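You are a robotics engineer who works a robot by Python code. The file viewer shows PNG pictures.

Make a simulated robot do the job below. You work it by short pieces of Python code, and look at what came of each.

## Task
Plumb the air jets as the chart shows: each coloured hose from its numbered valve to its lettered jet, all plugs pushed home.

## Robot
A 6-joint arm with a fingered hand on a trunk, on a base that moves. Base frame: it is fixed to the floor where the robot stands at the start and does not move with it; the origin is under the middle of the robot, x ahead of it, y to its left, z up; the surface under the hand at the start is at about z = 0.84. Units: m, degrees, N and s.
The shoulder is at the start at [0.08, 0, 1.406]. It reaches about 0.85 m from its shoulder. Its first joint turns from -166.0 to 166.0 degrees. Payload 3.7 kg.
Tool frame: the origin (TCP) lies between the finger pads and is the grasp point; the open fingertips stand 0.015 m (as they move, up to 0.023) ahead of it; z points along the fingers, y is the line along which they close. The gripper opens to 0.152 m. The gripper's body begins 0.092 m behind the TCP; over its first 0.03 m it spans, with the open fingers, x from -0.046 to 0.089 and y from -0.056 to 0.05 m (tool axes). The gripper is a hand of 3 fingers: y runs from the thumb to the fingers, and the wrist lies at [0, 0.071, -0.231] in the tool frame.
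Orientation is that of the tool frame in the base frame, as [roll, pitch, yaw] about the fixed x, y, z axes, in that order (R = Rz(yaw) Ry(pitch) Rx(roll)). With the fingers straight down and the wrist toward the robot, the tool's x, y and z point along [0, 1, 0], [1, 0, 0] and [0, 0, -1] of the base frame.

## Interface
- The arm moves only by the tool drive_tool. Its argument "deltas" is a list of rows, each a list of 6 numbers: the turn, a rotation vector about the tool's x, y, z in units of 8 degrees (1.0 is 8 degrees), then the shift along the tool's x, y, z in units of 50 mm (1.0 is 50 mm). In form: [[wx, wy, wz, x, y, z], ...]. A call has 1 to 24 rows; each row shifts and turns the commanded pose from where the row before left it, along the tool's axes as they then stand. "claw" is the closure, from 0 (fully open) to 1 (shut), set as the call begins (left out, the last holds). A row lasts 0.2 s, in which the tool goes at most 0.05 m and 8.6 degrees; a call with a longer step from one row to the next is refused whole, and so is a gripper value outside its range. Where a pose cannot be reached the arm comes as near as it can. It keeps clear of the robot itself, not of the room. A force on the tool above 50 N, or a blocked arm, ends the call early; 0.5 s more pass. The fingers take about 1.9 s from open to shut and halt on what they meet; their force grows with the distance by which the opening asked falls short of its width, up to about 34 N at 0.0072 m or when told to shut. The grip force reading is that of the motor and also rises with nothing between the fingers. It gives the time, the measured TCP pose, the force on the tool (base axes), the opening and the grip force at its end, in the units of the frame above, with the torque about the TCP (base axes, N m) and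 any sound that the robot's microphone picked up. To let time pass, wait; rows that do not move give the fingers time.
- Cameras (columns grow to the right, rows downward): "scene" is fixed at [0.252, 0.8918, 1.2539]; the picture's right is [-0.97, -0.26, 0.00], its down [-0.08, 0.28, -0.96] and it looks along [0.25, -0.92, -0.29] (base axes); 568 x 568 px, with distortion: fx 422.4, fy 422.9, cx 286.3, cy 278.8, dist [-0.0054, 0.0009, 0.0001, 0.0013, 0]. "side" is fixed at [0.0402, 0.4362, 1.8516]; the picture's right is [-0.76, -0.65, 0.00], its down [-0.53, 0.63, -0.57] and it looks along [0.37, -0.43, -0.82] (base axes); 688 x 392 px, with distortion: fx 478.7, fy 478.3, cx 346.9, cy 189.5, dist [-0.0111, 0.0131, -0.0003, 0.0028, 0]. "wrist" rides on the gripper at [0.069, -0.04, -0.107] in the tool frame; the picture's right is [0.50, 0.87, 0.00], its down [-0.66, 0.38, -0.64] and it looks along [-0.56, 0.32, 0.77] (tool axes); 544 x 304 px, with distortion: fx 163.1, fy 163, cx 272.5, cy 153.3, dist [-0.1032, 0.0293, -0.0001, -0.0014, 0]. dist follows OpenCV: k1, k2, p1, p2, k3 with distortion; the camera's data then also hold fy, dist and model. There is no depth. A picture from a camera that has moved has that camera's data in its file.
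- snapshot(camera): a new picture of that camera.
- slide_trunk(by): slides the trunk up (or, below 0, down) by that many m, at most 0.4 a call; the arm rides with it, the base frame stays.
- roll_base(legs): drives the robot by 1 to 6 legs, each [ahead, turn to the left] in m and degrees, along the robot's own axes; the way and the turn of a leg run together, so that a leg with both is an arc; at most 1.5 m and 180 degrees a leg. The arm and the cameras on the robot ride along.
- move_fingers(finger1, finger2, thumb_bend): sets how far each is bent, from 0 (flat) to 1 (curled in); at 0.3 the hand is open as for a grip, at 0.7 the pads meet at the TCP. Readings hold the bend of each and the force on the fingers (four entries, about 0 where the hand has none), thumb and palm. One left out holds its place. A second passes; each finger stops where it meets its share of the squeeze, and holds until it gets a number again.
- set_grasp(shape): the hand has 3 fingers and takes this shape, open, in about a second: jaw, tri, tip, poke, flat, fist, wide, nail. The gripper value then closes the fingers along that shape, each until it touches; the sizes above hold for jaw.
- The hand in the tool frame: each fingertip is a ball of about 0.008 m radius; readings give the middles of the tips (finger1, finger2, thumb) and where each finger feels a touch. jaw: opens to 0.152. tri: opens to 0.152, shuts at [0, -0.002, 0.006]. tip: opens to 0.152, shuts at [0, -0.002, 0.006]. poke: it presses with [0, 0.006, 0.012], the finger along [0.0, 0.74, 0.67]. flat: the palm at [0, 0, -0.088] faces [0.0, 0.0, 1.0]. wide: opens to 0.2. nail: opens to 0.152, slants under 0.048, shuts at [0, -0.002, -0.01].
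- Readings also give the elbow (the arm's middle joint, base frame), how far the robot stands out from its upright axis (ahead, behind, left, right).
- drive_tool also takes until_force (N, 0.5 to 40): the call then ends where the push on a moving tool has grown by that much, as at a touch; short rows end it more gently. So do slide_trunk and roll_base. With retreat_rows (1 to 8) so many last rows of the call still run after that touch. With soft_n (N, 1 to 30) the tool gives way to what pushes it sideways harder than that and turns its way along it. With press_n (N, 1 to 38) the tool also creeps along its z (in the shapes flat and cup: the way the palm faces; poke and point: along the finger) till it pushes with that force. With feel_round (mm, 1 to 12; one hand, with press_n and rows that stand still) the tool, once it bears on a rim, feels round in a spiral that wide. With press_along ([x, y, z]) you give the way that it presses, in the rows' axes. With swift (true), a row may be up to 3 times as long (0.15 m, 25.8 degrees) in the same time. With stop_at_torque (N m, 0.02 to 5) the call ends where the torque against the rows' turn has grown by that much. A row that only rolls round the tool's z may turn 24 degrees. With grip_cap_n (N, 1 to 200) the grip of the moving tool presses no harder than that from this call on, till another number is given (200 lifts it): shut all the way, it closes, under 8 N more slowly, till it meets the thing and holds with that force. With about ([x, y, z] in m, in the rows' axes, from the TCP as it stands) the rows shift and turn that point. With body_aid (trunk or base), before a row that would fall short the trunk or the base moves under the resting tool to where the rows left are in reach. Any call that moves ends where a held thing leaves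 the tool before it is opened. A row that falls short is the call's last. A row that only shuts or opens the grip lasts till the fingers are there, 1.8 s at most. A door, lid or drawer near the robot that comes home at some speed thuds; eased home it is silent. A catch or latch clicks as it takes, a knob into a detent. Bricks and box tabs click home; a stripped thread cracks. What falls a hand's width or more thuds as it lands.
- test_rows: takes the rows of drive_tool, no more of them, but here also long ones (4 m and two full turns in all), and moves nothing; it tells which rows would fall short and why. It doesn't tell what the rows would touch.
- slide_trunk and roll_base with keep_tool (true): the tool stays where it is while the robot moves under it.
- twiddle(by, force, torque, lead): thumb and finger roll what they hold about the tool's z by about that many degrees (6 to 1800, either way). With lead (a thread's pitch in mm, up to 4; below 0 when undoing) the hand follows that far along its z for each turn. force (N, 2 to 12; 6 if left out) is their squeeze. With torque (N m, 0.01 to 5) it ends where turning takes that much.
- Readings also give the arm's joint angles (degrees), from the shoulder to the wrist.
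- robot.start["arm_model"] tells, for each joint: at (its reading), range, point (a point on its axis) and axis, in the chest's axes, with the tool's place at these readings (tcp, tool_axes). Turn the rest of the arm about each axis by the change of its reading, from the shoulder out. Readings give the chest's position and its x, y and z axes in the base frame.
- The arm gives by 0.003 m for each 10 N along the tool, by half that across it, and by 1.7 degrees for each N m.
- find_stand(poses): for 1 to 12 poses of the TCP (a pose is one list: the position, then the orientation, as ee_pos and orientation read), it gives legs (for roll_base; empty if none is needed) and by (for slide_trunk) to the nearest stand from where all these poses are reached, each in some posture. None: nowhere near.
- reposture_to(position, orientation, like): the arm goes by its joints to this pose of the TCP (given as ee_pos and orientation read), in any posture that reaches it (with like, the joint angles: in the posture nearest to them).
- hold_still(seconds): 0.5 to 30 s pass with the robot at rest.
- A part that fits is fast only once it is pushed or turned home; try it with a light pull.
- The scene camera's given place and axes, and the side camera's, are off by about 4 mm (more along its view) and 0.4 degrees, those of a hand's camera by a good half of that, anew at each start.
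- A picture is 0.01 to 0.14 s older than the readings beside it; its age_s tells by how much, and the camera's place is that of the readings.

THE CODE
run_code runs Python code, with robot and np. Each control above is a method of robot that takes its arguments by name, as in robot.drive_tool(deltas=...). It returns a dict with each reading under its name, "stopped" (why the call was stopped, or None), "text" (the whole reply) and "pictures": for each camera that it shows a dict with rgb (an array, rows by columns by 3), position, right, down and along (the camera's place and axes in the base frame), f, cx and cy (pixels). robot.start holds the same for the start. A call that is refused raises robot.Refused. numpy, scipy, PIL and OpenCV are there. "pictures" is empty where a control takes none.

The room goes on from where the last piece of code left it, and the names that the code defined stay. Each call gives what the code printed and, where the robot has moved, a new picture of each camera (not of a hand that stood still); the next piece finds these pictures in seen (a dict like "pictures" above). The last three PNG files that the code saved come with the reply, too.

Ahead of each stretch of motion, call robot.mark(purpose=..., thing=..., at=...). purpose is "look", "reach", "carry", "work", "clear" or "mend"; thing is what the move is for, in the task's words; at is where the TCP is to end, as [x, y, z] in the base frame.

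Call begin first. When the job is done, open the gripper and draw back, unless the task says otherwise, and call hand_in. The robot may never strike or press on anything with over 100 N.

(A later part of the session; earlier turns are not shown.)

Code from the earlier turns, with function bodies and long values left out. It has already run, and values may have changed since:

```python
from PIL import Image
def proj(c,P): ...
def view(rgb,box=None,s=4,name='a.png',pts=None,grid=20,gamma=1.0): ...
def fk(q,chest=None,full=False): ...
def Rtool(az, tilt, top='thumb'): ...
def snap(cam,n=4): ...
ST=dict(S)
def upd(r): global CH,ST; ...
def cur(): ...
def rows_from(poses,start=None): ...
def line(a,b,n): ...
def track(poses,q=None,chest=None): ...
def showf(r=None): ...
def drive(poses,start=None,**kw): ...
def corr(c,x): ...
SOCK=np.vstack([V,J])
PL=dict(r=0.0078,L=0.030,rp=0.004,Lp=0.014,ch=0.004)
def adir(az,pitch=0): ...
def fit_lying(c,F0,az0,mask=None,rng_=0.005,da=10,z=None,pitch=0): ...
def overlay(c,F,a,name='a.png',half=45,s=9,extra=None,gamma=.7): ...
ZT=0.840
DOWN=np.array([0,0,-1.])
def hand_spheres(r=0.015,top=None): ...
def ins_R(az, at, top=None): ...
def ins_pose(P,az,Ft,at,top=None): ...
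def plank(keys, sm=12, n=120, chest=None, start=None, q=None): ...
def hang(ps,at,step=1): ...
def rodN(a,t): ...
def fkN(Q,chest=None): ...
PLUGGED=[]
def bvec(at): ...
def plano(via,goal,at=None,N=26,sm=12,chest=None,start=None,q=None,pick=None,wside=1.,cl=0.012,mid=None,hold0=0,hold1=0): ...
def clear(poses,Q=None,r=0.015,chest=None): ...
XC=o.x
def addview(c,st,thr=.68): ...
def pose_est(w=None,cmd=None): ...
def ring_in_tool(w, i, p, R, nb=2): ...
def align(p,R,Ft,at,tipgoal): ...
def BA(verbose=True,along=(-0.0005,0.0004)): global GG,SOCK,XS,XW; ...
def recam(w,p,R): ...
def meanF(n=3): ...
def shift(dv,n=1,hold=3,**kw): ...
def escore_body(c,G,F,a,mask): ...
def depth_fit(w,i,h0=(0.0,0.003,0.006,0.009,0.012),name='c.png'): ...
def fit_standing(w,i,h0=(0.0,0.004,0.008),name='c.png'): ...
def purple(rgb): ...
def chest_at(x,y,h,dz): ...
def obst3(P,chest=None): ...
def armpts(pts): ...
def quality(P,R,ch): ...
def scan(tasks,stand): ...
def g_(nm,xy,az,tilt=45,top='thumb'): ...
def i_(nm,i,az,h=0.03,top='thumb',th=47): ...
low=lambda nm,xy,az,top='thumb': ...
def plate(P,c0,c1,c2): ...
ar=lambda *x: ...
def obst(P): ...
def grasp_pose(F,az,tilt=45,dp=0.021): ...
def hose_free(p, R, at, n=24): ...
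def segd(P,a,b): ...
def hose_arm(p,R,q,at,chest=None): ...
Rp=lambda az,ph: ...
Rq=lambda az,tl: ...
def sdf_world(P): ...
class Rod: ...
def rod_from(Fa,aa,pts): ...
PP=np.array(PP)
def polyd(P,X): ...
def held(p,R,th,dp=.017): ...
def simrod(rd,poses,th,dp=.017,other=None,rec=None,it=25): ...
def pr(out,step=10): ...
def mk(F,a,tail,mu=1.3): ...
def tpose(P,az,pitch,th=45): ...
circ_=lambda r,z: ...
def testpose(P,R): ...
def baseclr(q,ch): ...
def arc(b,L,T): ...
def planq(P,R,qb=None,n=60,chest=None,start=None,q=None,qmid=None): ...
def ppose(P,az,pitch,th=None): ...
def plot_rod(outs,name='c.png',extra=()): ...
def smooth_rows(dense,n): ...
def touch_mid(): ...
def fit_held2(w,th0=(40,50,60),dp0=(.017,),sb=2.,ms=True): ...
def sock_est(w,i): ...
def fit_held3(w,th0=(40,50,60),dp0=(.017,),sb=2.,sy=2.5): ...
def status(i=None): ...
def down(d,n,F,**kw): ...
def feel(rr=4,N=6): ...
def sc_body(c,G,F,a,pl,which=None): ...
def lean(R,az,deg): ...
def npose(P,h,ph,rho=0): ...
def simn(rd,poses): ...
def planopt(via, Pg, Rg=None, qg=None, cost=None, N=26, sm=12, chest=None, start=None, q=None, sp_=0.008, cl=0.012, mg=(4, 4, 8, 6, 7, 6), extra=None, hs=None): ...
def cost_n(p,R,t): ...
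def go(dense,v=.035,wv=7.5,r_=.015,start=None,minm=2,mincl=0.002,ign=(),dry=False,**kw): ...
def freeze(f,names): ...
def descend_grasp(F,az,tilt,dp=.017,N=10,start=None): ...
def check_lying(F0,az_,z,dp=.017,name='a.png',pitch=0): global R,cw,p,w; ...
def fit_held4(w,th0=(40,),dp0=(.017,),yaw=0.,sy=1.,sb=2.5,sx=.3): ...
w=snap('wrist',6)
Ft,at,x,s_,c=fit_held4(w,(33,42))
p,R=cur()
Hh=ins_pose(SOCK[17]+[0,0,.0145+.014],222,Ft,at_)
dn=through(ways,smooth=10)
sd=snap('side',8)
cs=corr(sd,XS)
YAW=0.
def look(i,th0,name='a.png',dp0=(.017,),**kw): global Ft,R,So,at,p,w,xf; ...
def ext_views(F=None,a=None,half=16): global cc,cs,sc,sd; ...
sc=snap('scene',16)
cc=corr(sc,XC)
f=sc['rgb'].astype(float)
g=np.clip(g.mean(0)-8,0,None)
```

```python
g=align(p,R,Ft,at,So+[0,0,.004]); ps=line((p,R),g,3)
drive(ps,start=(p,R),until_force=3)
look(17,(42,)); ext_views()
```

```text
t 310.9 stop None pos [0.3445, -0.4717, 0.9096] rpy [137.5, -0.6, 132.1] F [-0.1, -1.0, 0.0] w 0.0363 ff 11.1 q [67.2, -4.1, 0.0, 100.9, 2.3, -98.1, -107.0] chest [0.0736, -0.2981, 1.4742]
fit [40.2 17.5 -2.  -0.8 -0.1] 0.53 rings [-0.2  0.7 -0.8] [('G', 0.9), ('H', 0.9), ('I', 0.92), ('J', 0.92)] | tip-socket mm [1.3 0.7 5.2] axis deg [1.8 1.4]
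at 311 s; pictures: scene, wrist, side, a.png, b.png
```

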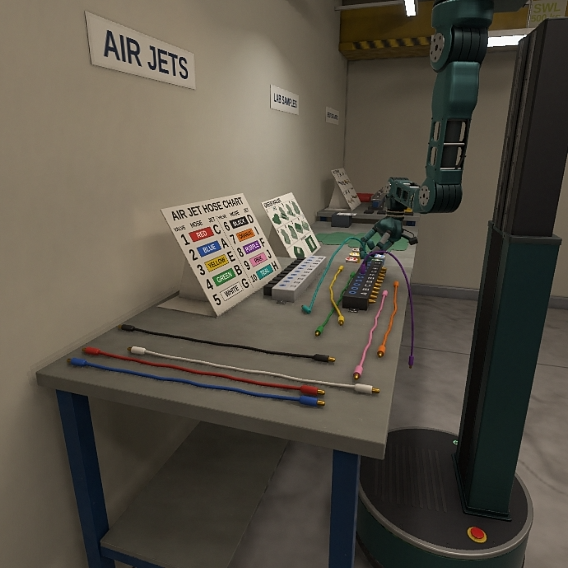

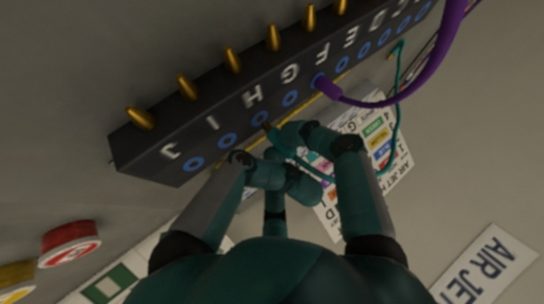

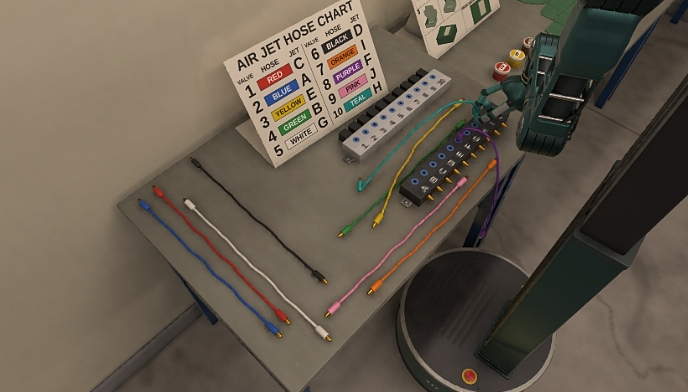

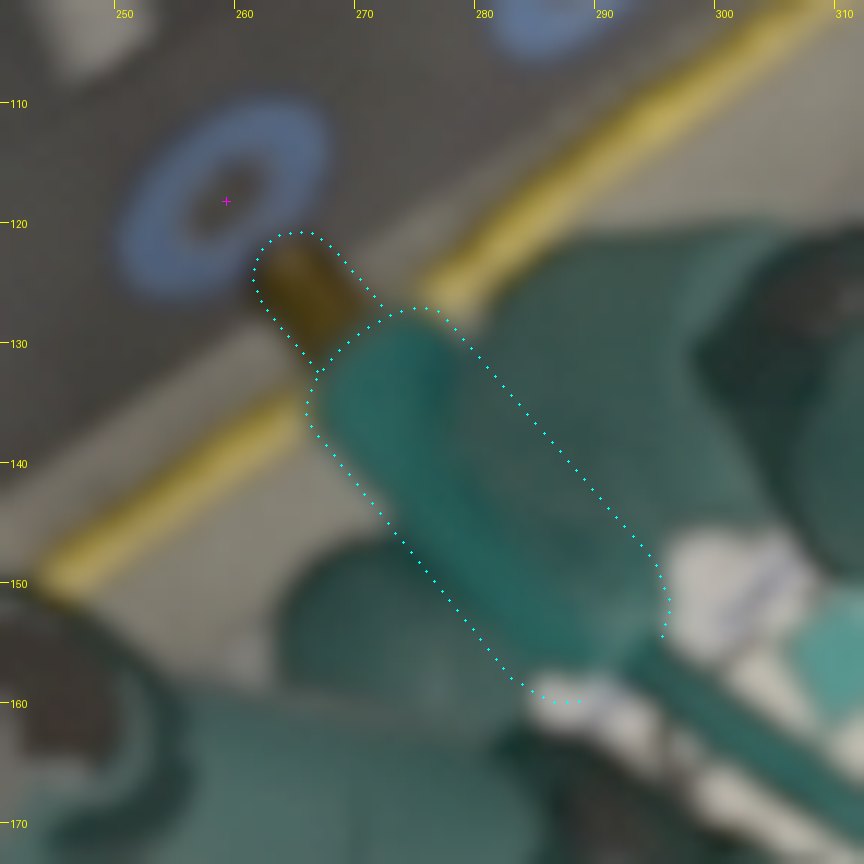

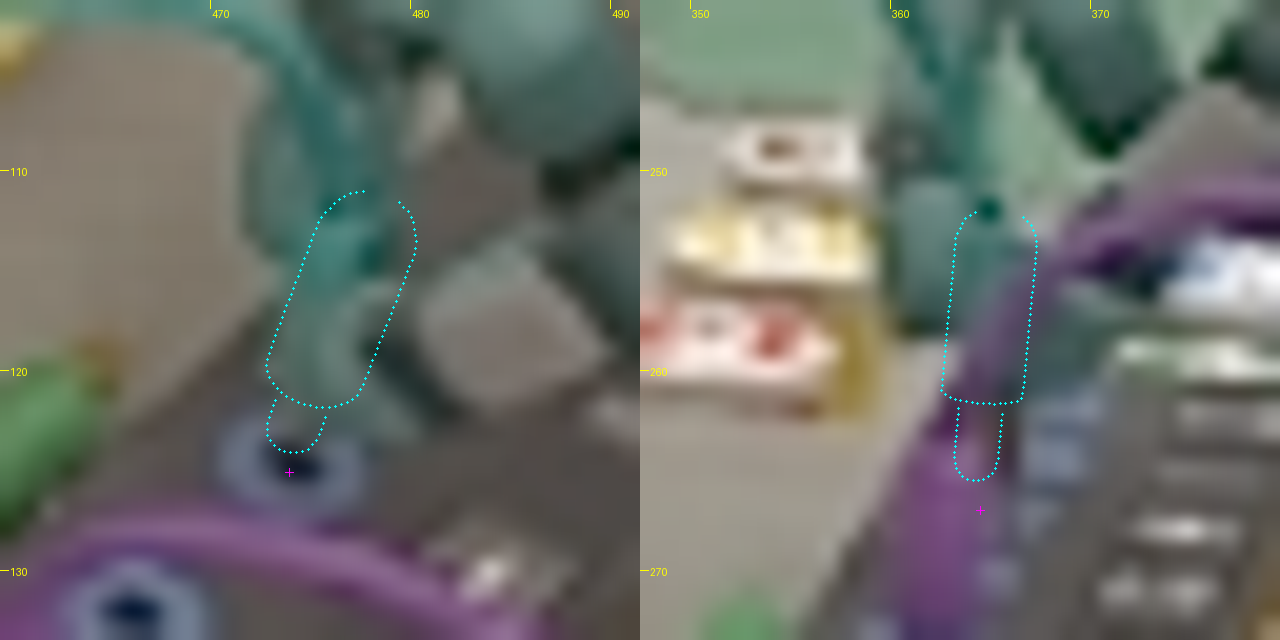

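```python
robot.mark(purpose='work',thing='push teal plug into jet H',at=[float(v) for v in p-[0,0,.02]])
def feed(off,gap_end=.004,F=3,step=.002):
    p,R=pose_est(); h=(p+R@Ft-So)[2]; P1=p+ar(-off[0],-off[1],-max(0,h-.0165)); P2=P1.copy(); P2[2]=p[2]-(h-gap_end)
    ps=line((p,R),(P1,R),2)+line((P1,R),(P2,R),int(np.ceil((P1[2]-P2[2])/step)))+[(P2,R)]*2
    r=upd(robot.drive_tool(deltas=rows_from(ps,(p,R)),until_force=F)); status(); return r
r=feed((.0009,.0005))
```

```text
t 313.0 stop stopped in row 8: the force on the tool changed by as much as was asked; the commanded pose now lies on the row's line, as far along as the tool got F [-0.1, 0.6, -1.0] T [-0.04, 0.01, -0.01] ff [10.5, 10.4, 0.0] heard None | front gap [ 0.5 -0.9 10.2] touch [-0.3 -1.4 27.5] tipsx [ 11.8 -12.3]
at 313 s; pictures: scene, wrist, side
```

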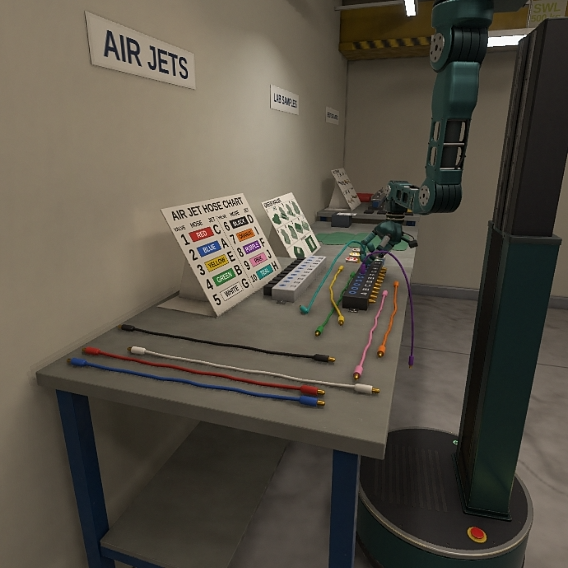

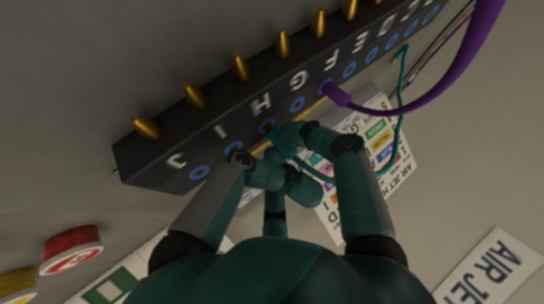

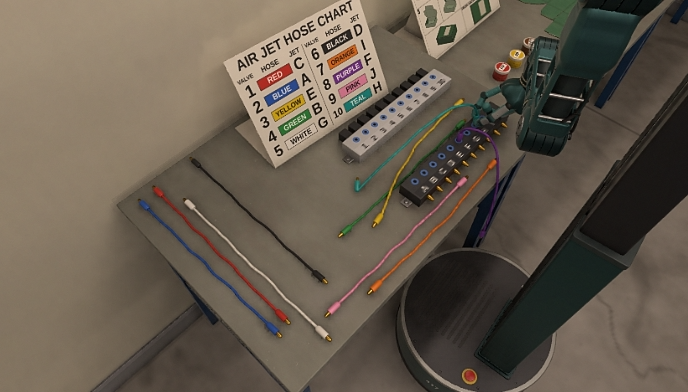

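```python
So_keep=So.copy(); Ft_keep=Ft.copy()
look(17,(41,)); So=So_keep
r=down(.014,9,15); showf()
w=snap('wrist',6); Ft2,at2,xf,s_,c=fit_held4(w,(41,),(.017,.013)); p,R=pose_est(w); print(xf,'gap',(p+R@Ft2-So)*1000,R@at2); overlay(c,Ft2,at2,'b.png',half=36,s=12,gamma=.5)
```

```text
fit [42.1 18.  -3.2 -0.2 -0. ] 0.47 rings [ 0.1  0.4 -0.3] [('G', 0.89), ('H', 0.76), ('I', 0.84), ('J', 0.91)] | tip-socket mm [ 0.4  0.4 -5.6] axis deg [-0.   0.6]
t 315.7 stop None F [-2.7, 0.1, 11.2] T [0.07, -0.02, 0.02] ff [12.4, 10.0, 0.1] heard None | front gap [-0.5  0.1 -0.4] touch [-3.1 -1.6 18. ] tipsx [ 11.7 -11. ]
bend [0.68, 0.69, 1.0] forces [12.4, 10.0, 0.1, 0.0, 0.1, 0.0] tips [[0.0117, 0.0066, 0.0031], [-0.011, 0.0058, 0.0028], [0.0006, 0.0285, -0.0409]] {'touch': [[0.0065, 0.008, 0.0037], [-0.0054, 0.0069, 0.0038], None]}
[34.3469 12.8594 -4.561  -0.7522  0.0208] gap [0.7479 1.172  5.6403] [ 0.1116  0.0957 -0.9891]
at 316 s; pictures: scene, wrist, side, a.png, b.png
```

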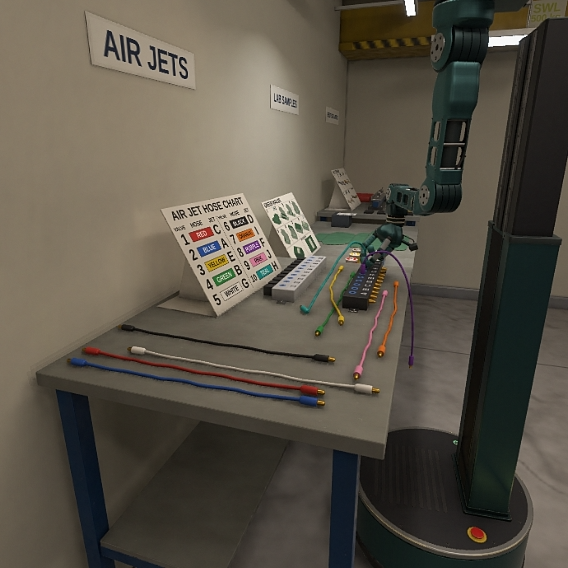

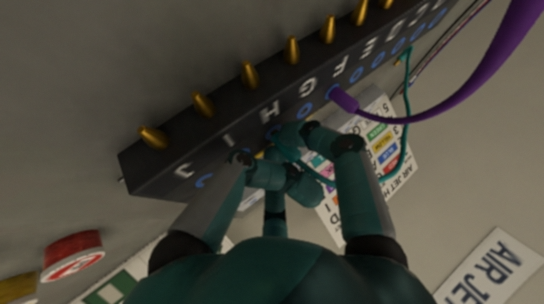

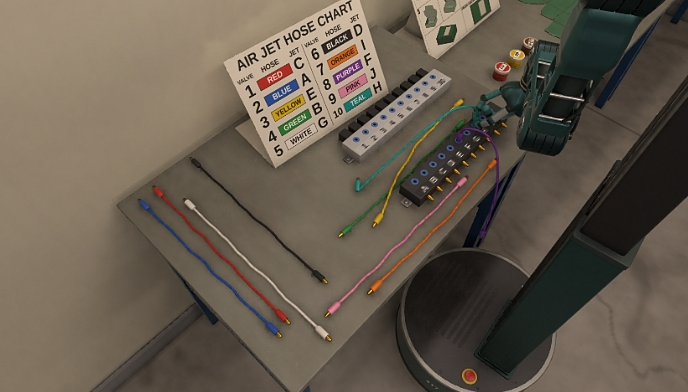

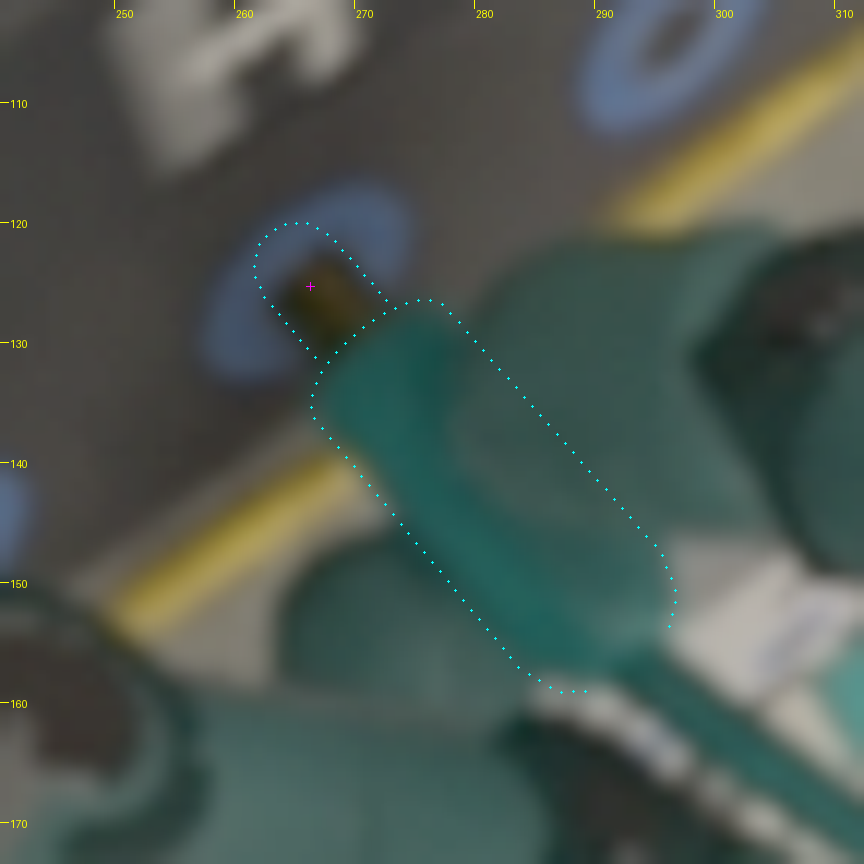

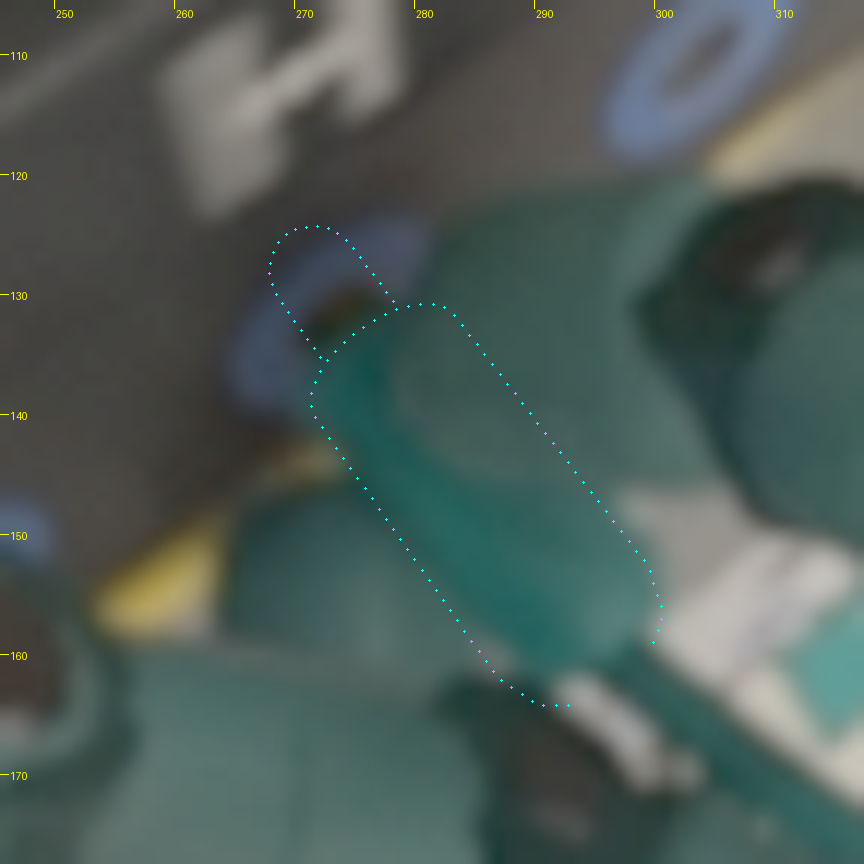

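```python
Ft,at=Ft2,at2
p,R=cur(); r=upd(robot.drive_tool(deltas=[[0,0,0]+[float(v) for v in R.T@ar(.0028,.002,.002)/.05/2]]*2+[[0]*6])); status()
r=upd(robot.move_fingers(finger1=1.0,finger2=1.0)); status(); showf()
w=snap('wrist',6); Ft,at,xf,s_,c=fit_held4(w,(40,),(.013,)); p,R=pose_est(w); print(xf,'gap',(p+R@Ft-So)*1000,R@at); overlay(c,Ft,at,'b.png',half=36,s=12,gamma=.5)
```

```text
t 316.4 stop None F [-5.6, -1.2, 5.5] T [0.04, -0.05, 0.04] ff [14.9, 11.8, 0.0] heard None | front gap [1.4 0.9 5.8] touch [-2.2 -1.9 17.9] tipsx [ 11.7 -11. ]
t 317.3 stop None F [-4.4, -1.8, 5.1] T [0.02, -0.03, 0.02] ff [18.9, 17.8, 0.1] heard None | front gap [1.9 1.4 6. ] touch [-1.8 -1.6 18. ] tipsx [11.7 -9.6]
bend [0.69, 0.7, 1.0] forces [18.9, 17.8, 0.1, 0.0, 0.0, 0.1] tips [[0.0117, 0.0066, 0.0031], [-0.0096, 0.0052, 0.0032], [0.0003, 0.0294, -0.0398]] {'touch': [[0.0061, 0.0077, 0.0042], [-0.0053, 0.0068, 0.0038], None]}
[35.5572 12.2195 -3.8803 -0.7043 -0.0012] gap [0.6057 0.7053 5.9994] [ 0.0923  0.0782 -0.9927]
at 317 s; pictures: scene, wrist, side, b.png
```

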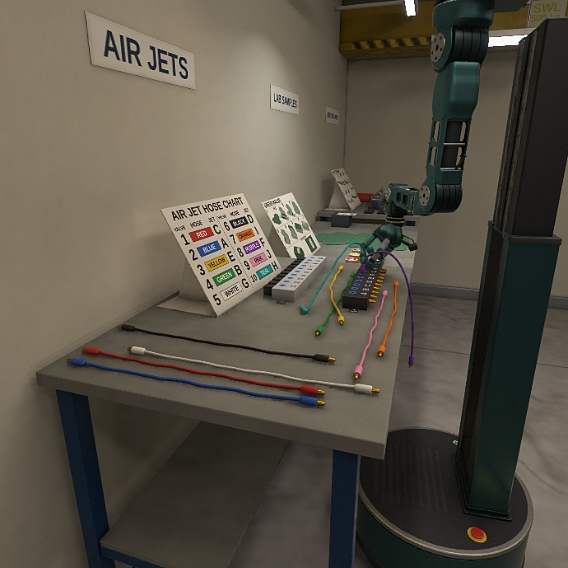

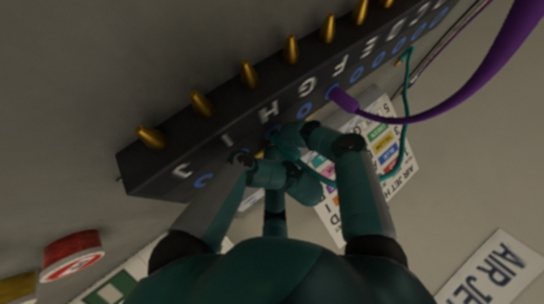

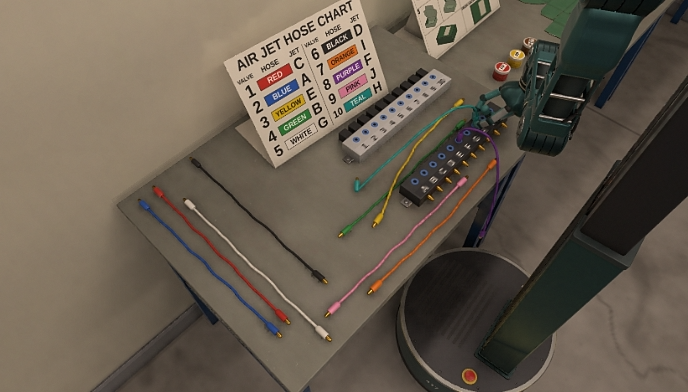

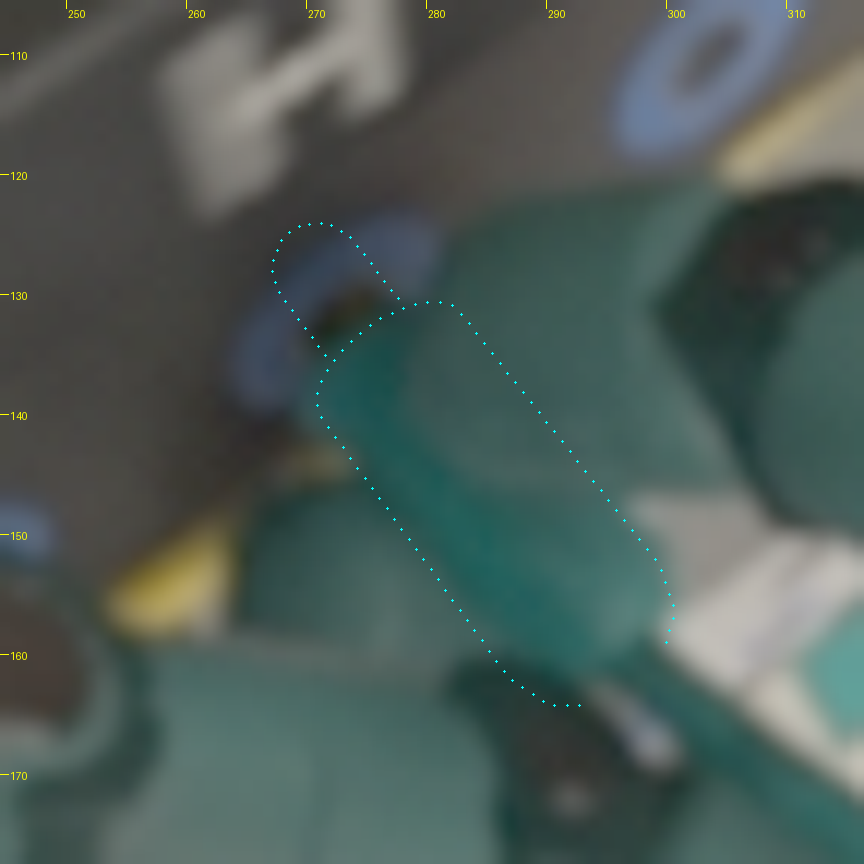

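```python
p,R=cur(); rows=[[0,0,0]+[float(v) for v in R.T@ar(-.0012,-.0005,-.001)/.05]]*2+[[0,0,0]+[float(v) for v in R.T@ar(0,0,-.0015)/.05]]*6+[[0]*6]*2
r=upd(robot.drive_tool(deltas=rows,until_force=18)); status(); showf()
w=snap('wrist',6); Ft,at,xf,s_,c=fit_held4(w,(40,),(.011,)); p,R=pose_est(w); print(xf,'gap',(p+R@Ft-So)*1000,R@at); overlay(c,Ft,at,'b.png',half=36,s=12,gamma=.5)
```

```text
t 319.5 stop None F [-0.3, 2.8, 19.7] T [0.11, -0.19, 0.01] ff [17.9, 19.9, 0.0] heard snap | front gap [0.4 1.1 0.3] touch [-1.8 -1.2 11.1] tipsx [ 12.6 -10.9]
bend [0.69, 0.7, 1.0] forces [17.9, 19.9, 0.0, 0.0, 0.0, 0.0] tips [[0.0126, 0.0067, 0.0022], [-0.0109, 0.0063, 0.0024], [0.0003, 0.0294, -0.0398]] {'touch': [[0.007, 0.0079, 0.0044], [-0.0068, 0.0062, 0.0063], None], 'heard': 'snap'}
[39.713  13.0201 -3.9296  0.3416  0.097 ] gap [-0.7014  0.1798  0.0948] [ 0.0377  0.0443 -0.9983]
at 320 s; pictures: scene, wrist, side, b.png
```

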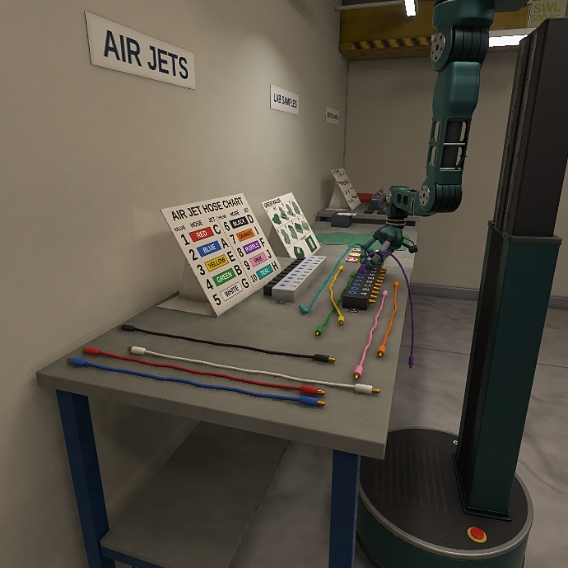

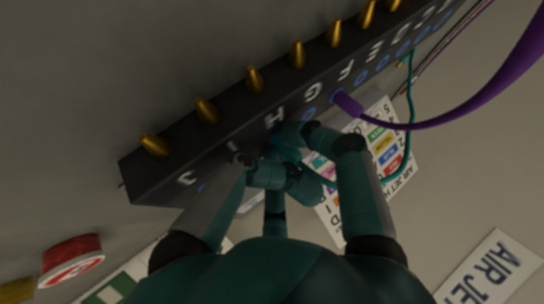

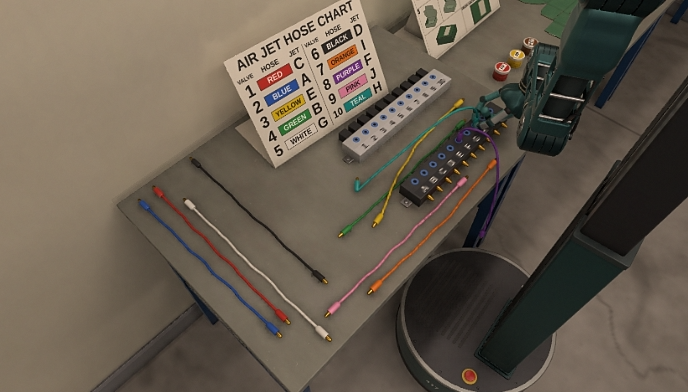

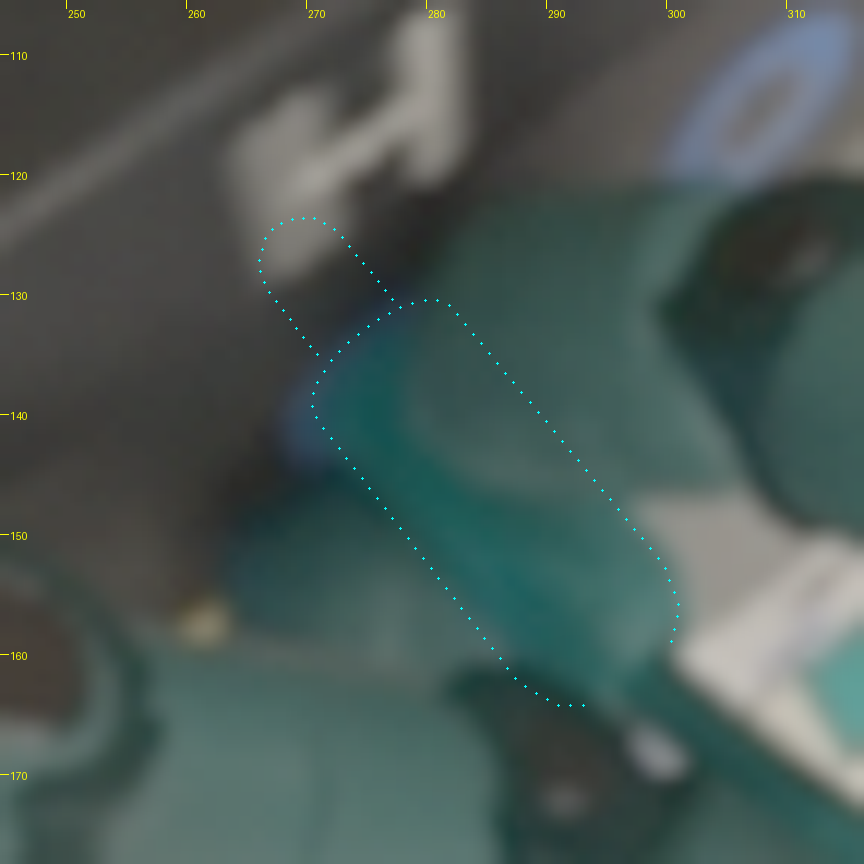

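```python
PLUGGED.append(17)
def release(up=.008,f=.60):
    p,R=cur(); robot.mark(purpose='clear',thing='let go of the seated plug',at=[float(v) for v in p+[0,0,.05]])
    r=upd(robot.drive_tool(deltas=[[0,0,0]+[float(v) for v in R.T@ar(0,0,up/2)/.05]]*2)); status()
    r=upd(robot.move_fingers(finger1=f,finger2=f)); showf(); return r
r=release(.008,.56)
sd=snap('side',6); sc=snap('scene',6); cs=corr(sd,XS); cc=corr(sc,XC)
F,az,s_=fit_lying(cs,ar(.488,-.142,.8465),-50,None,.008,20,z=.8465); print(F,az,s_); overlay(cs,F,adir(az),'a.png',half=22,s=16); TB,tbaz=F,az
```

```text
t 320.3 stop None F [-1.1, -1.7, 2.3] T [0.03, -0.05, -0.02] ff [16.6, 17.5, 0.0] heard None | front gap [-0.7  0.   1. ] touch [-2.5 -1.4 13.4] tipsx [ 12.6 -10.9]
bend [0.56, 0.56, 0.99] forces [0.0, 0.0, 0.1, 0.0, 0.0, 0.0] tips [[0.0308, 0.0187, 0.005], [-0.0317, 0.018, 0.0062], [0.0001, 0.0307, -0.0396]] {}
[ 0.4851 -0.1329  0.8465] -50.38662276279014 0.7321579592829404
at 322 s; pictures: scene, wrist, side, a.png
```

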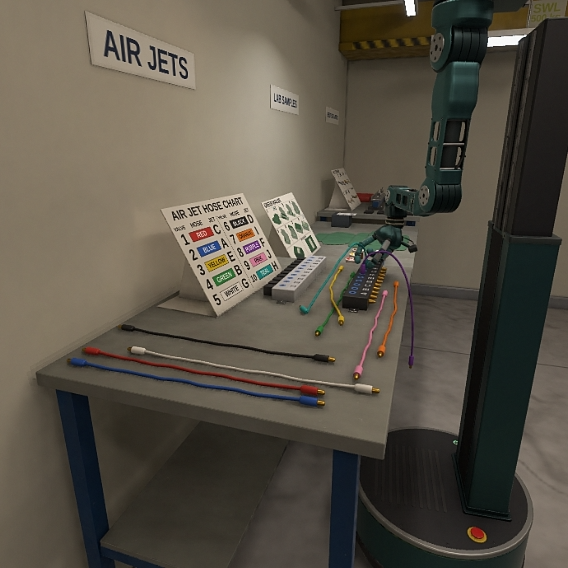

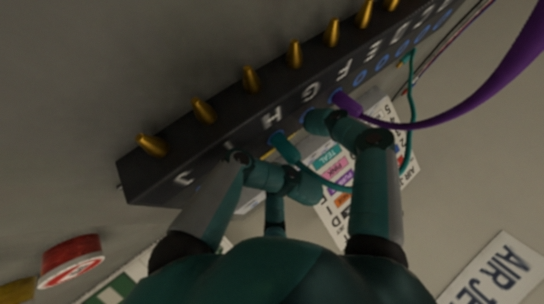

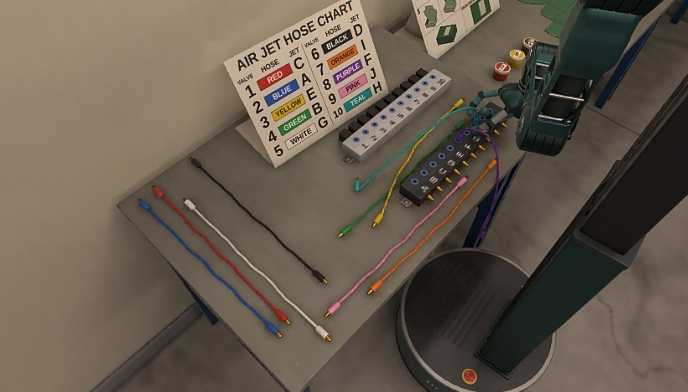

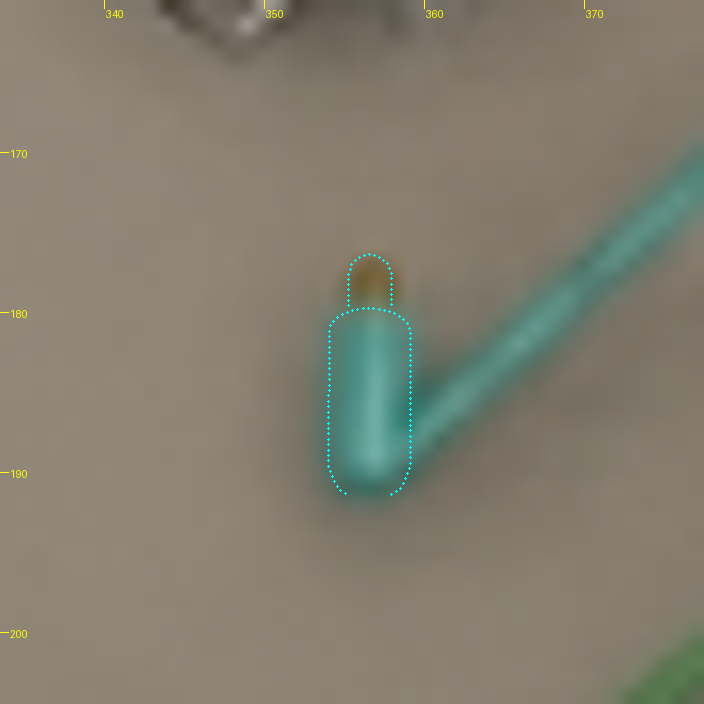

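```python
def freeB(rd):
    rd.k[-2]=1e-6*rd.k[2]; rd.B=np.kron(rd.D.T@(rd.k[:,None]*rd.D),np.eye(3)); return rd
def relax(rd,A,Bc=None,n=12):
    for k in range(n): rd.step(A,Bc,it=30,visc=0.002)
    return rd
rearB=TB-adir(tbaz)*.029
rt=freeB(mk(SOCK[17],DOWN,[ar(.36,-.44,.97),ar(.40,-.33,.99),ar(.44,-.2,.89),rearB,TB+adir(tbaz)*.015],.8)); relax(rt,(SOCK[17],DOWN),(TB,adir(tbaz)))
rp_=freeB(mk(SOCK[15],DOWN,np.vstack([PP[1:],PP[-1]+DOWN*.044]),.3)); relax(rp_,(SOCK[15],DOWN))
HOSES={'purple':rp_.X.copy(),'teal':rt.X.copy()}
def hose_sdf(names=None):
    Xs=[HOSES[n] for n in (names or HOSES)]; A=np.vstack([np.vstack([X,(X[1:]+X[:-1])/2]) for X in Xs])
    from scipy.spatial import cKDTree; tr=cKDTree(A)
    return lambda P: tr.query(P)[0]-.003
def show_hoses(sd,sc):
    cs=corr(sd,XS); cc=corr(sc,XC); cc['cx']+=1.0; A=np.vstack(list(HOSES.values()))
    view(sd['rgb'],(300,40,540,260),4.5,'a.png',pts=proj(cs,A)); view(sc['rgb'],(250,180,430,380),5,'b.png',pts=proj(cc,A))
show_hoses(sd,sc)
hinge=TB-adir(tbaz)*.027; f1=np.array(ST['fingertips'][0]); Rn=Rtool(50,25)
def f1pose(ang,rad=.037,h=.0115): 
    P=hinge+adir(ang)*rad; P[2]=ZT+h; return P-Rn@f1,Rn
N0=f1pose(-77,.041); top=(N0[0]+[0,0,.035],Rn); p,R=cur()
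s1=(p+adir(222)*.018+[0,0,.028],R)
hs=hand_spheres(.036)
d,Q=planopt([s1[0]+adir(222)*.02+[0,0,.03],ar(.30,-.40,1.03),ar(.34,-.22,1.02),top[0]+[-.015,0,.05]],top[0],top[1],start=s1,N=24,sp_=.02,extra=hose_sdf(),hs=hs,qg=[-10,-10,100,60,-60,110])
dd=line((p,R),s1,6); dd=[(p,R)]+dd+d[1:]
def hose_clear(dense,names=None,r_=.02,step=3):
    f=hose_sdf(names); hp,hr=hand_spheres(r_); ps=dense[::step]+[dense[-1]]; Q=track(ps); out=[]
    for (P,R_),q in zip(ps,Q):
        pts=fk(q,None,True)[2]; A=np.vstack([hp@R_.T+P,np.linspace(pts[2],pts[4],6)]); dd=f(A)-np.r_[hr,.06,[.045]*5]; out.append((round(float(dd.min()),3),int(dd.argmin())))
    return out
print(hose_clear(dd,r_=.036,step=8)); print(np.round(Q[::3])); go(dd,.04,8,r_=.036,dry=True,ign=('jet',));
```

```text
[(0.003, 9), (0.021, 0), (0.025, 0), (0.032, 0), (0.049, 0), (0.067, 10), (0.05, 4), (0.051, 5), (0.065, 0), (0.065, 1), (0.061, 1), (0.051, 2), (0.044, 2), (0.044, 1), (0.045, 1), (0.032, 0), (0.021, 0)]
[[  71.   -3.  100.    2.  -99. -111.]
 [  90.  -17.  119.   16. -107.  -80.]
 [ 100.  -38.  135.   28. -108.  -45.]
 [  94.  -49.  139.   44. -108.   -1.]
 [  72.  -43.  137.   65. -108.   55.]
 [  52.  -27.  116.   86. -106.   91.]
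 [  26.  -19.  103.   87.  -86.   98.]
 [   2.  -15.  103.   73.  -59.  106.]]
rows 35 margin 6.8 step 14.7 q3min 98 {'table': (0.036, 34, 4), 'valve': (0.0335, 34, 1), 'jet': (0.024, 0, 4), 'plugs': (0.0093, 0, 9), 'column': (0.0086, 27, 16)} qend [-11. -14.  99.  57. -41. 113.]
at 322 s; pictures: scene, wrist, side, a.png, b.png
```

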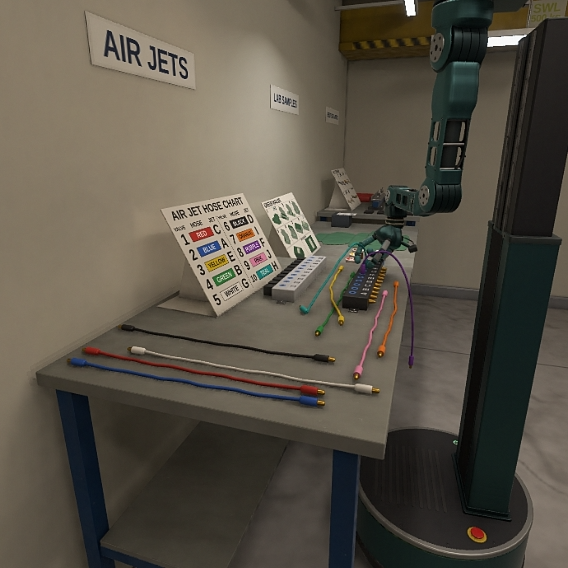

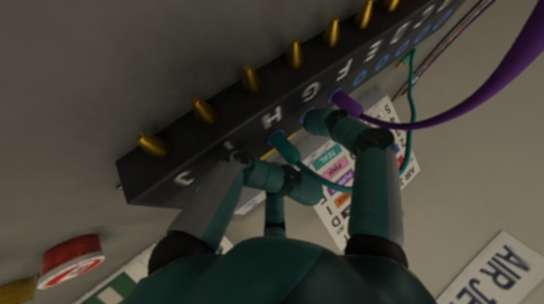

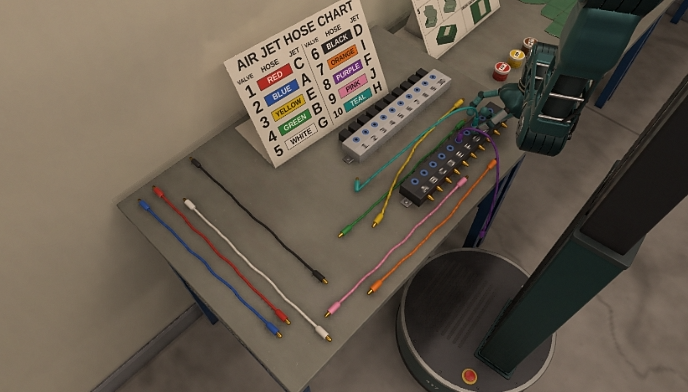

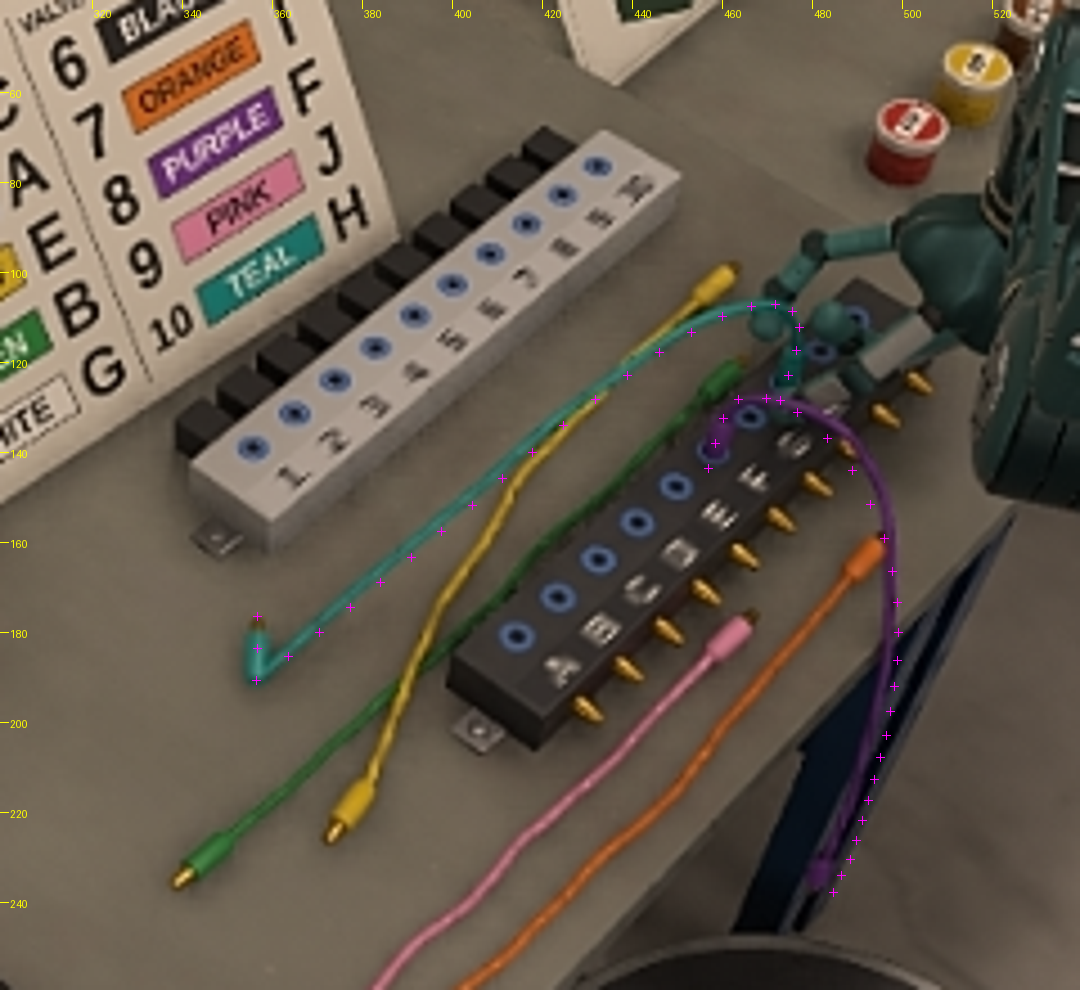

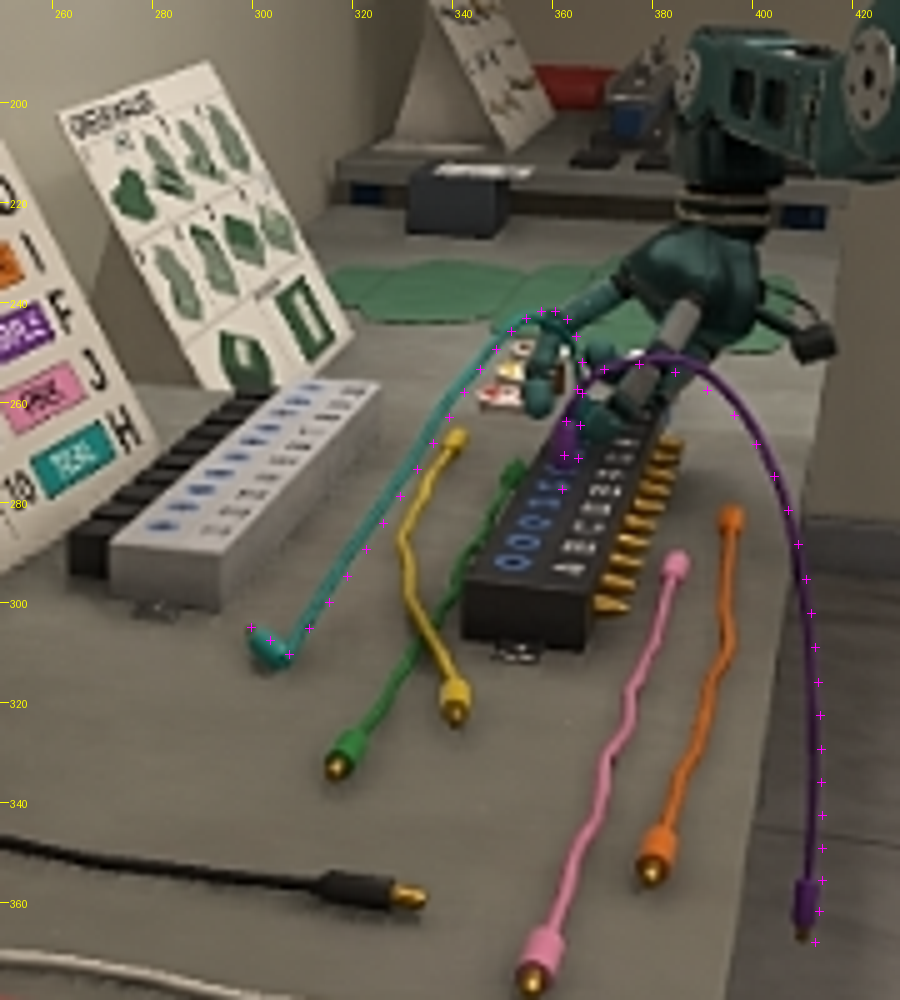

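```python
import inspect, time
sd=snap('side',6); sc=snap('scene',6); w=snap('wrist',4)
Image.fromarray(sd['rgb'].astype(np.uint8)).resize((1376,784),Image.LANCZOS).save('a.png')
Image.fromarray(sc['rgb'].astype(np.uint8)).resize((1136,1136),Image.LANCZOS).save('b.png')
cs=corr(sd,XS); u=proj(cs,TB)[0]; view(sd['rgb'],(int(u[0]-50),int(u[1]-40),int(u[0]+70),int(u[1]+40)),10,'c.png',gamma=.8)
print(TB,tbaz,hinge,f1,ST['text'])
```

```text
[ 0.4851 -0.1329  0.8465] -50.38662276279014 [ 0.4679 -0.1121  0.8465] [0.0308 0.0187 0.005 ] time_s: 321.5
ee_pos: [0.3421, -0.4721, 0.885]
orientation: [137.5, -0.6, 132.2]
force: [0.4, -0.2, 0.6]
mean force: [-0.49, -0.47, 0.33]
wrist_torque: [0.04, -0.02, 0.0]
grip_width: 0.0408
finger_force: 0.1
shape: fingers
bend: [0.56, 0.56, 0.99]
finger forces: [0.0, 0.0, 0.1, 0.0, 0.0, 0.0]
fingertips: [[0.0308, 0.0187, 0.005], [-0.0317, 0.018, 0.0062], [0.0001, 0.0307, -0.0396]]
joint angles: [67.3, -3.9, 0.0, 95.2, 2.2, -92.6, -107.4]
elbow: [0.1571, -0.3028, 1.1325]
trunk travel left (down, up): [-0.835, 0.005]
robot x, y, heading: [0.0728, -0.2951, 1.9]
stands out: [0.314, 0.268, 0.304, 0.304]
chest position: [0.0734, -0.2961, 1.4755]
chest axes: [[0.9994, 0.0354, -0.0001], [-0.0354, 0.9994, 0.0], [0.0001, 0.0, 1.0]]
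at 322 s; pictures: a.png, b.png, c.png
```

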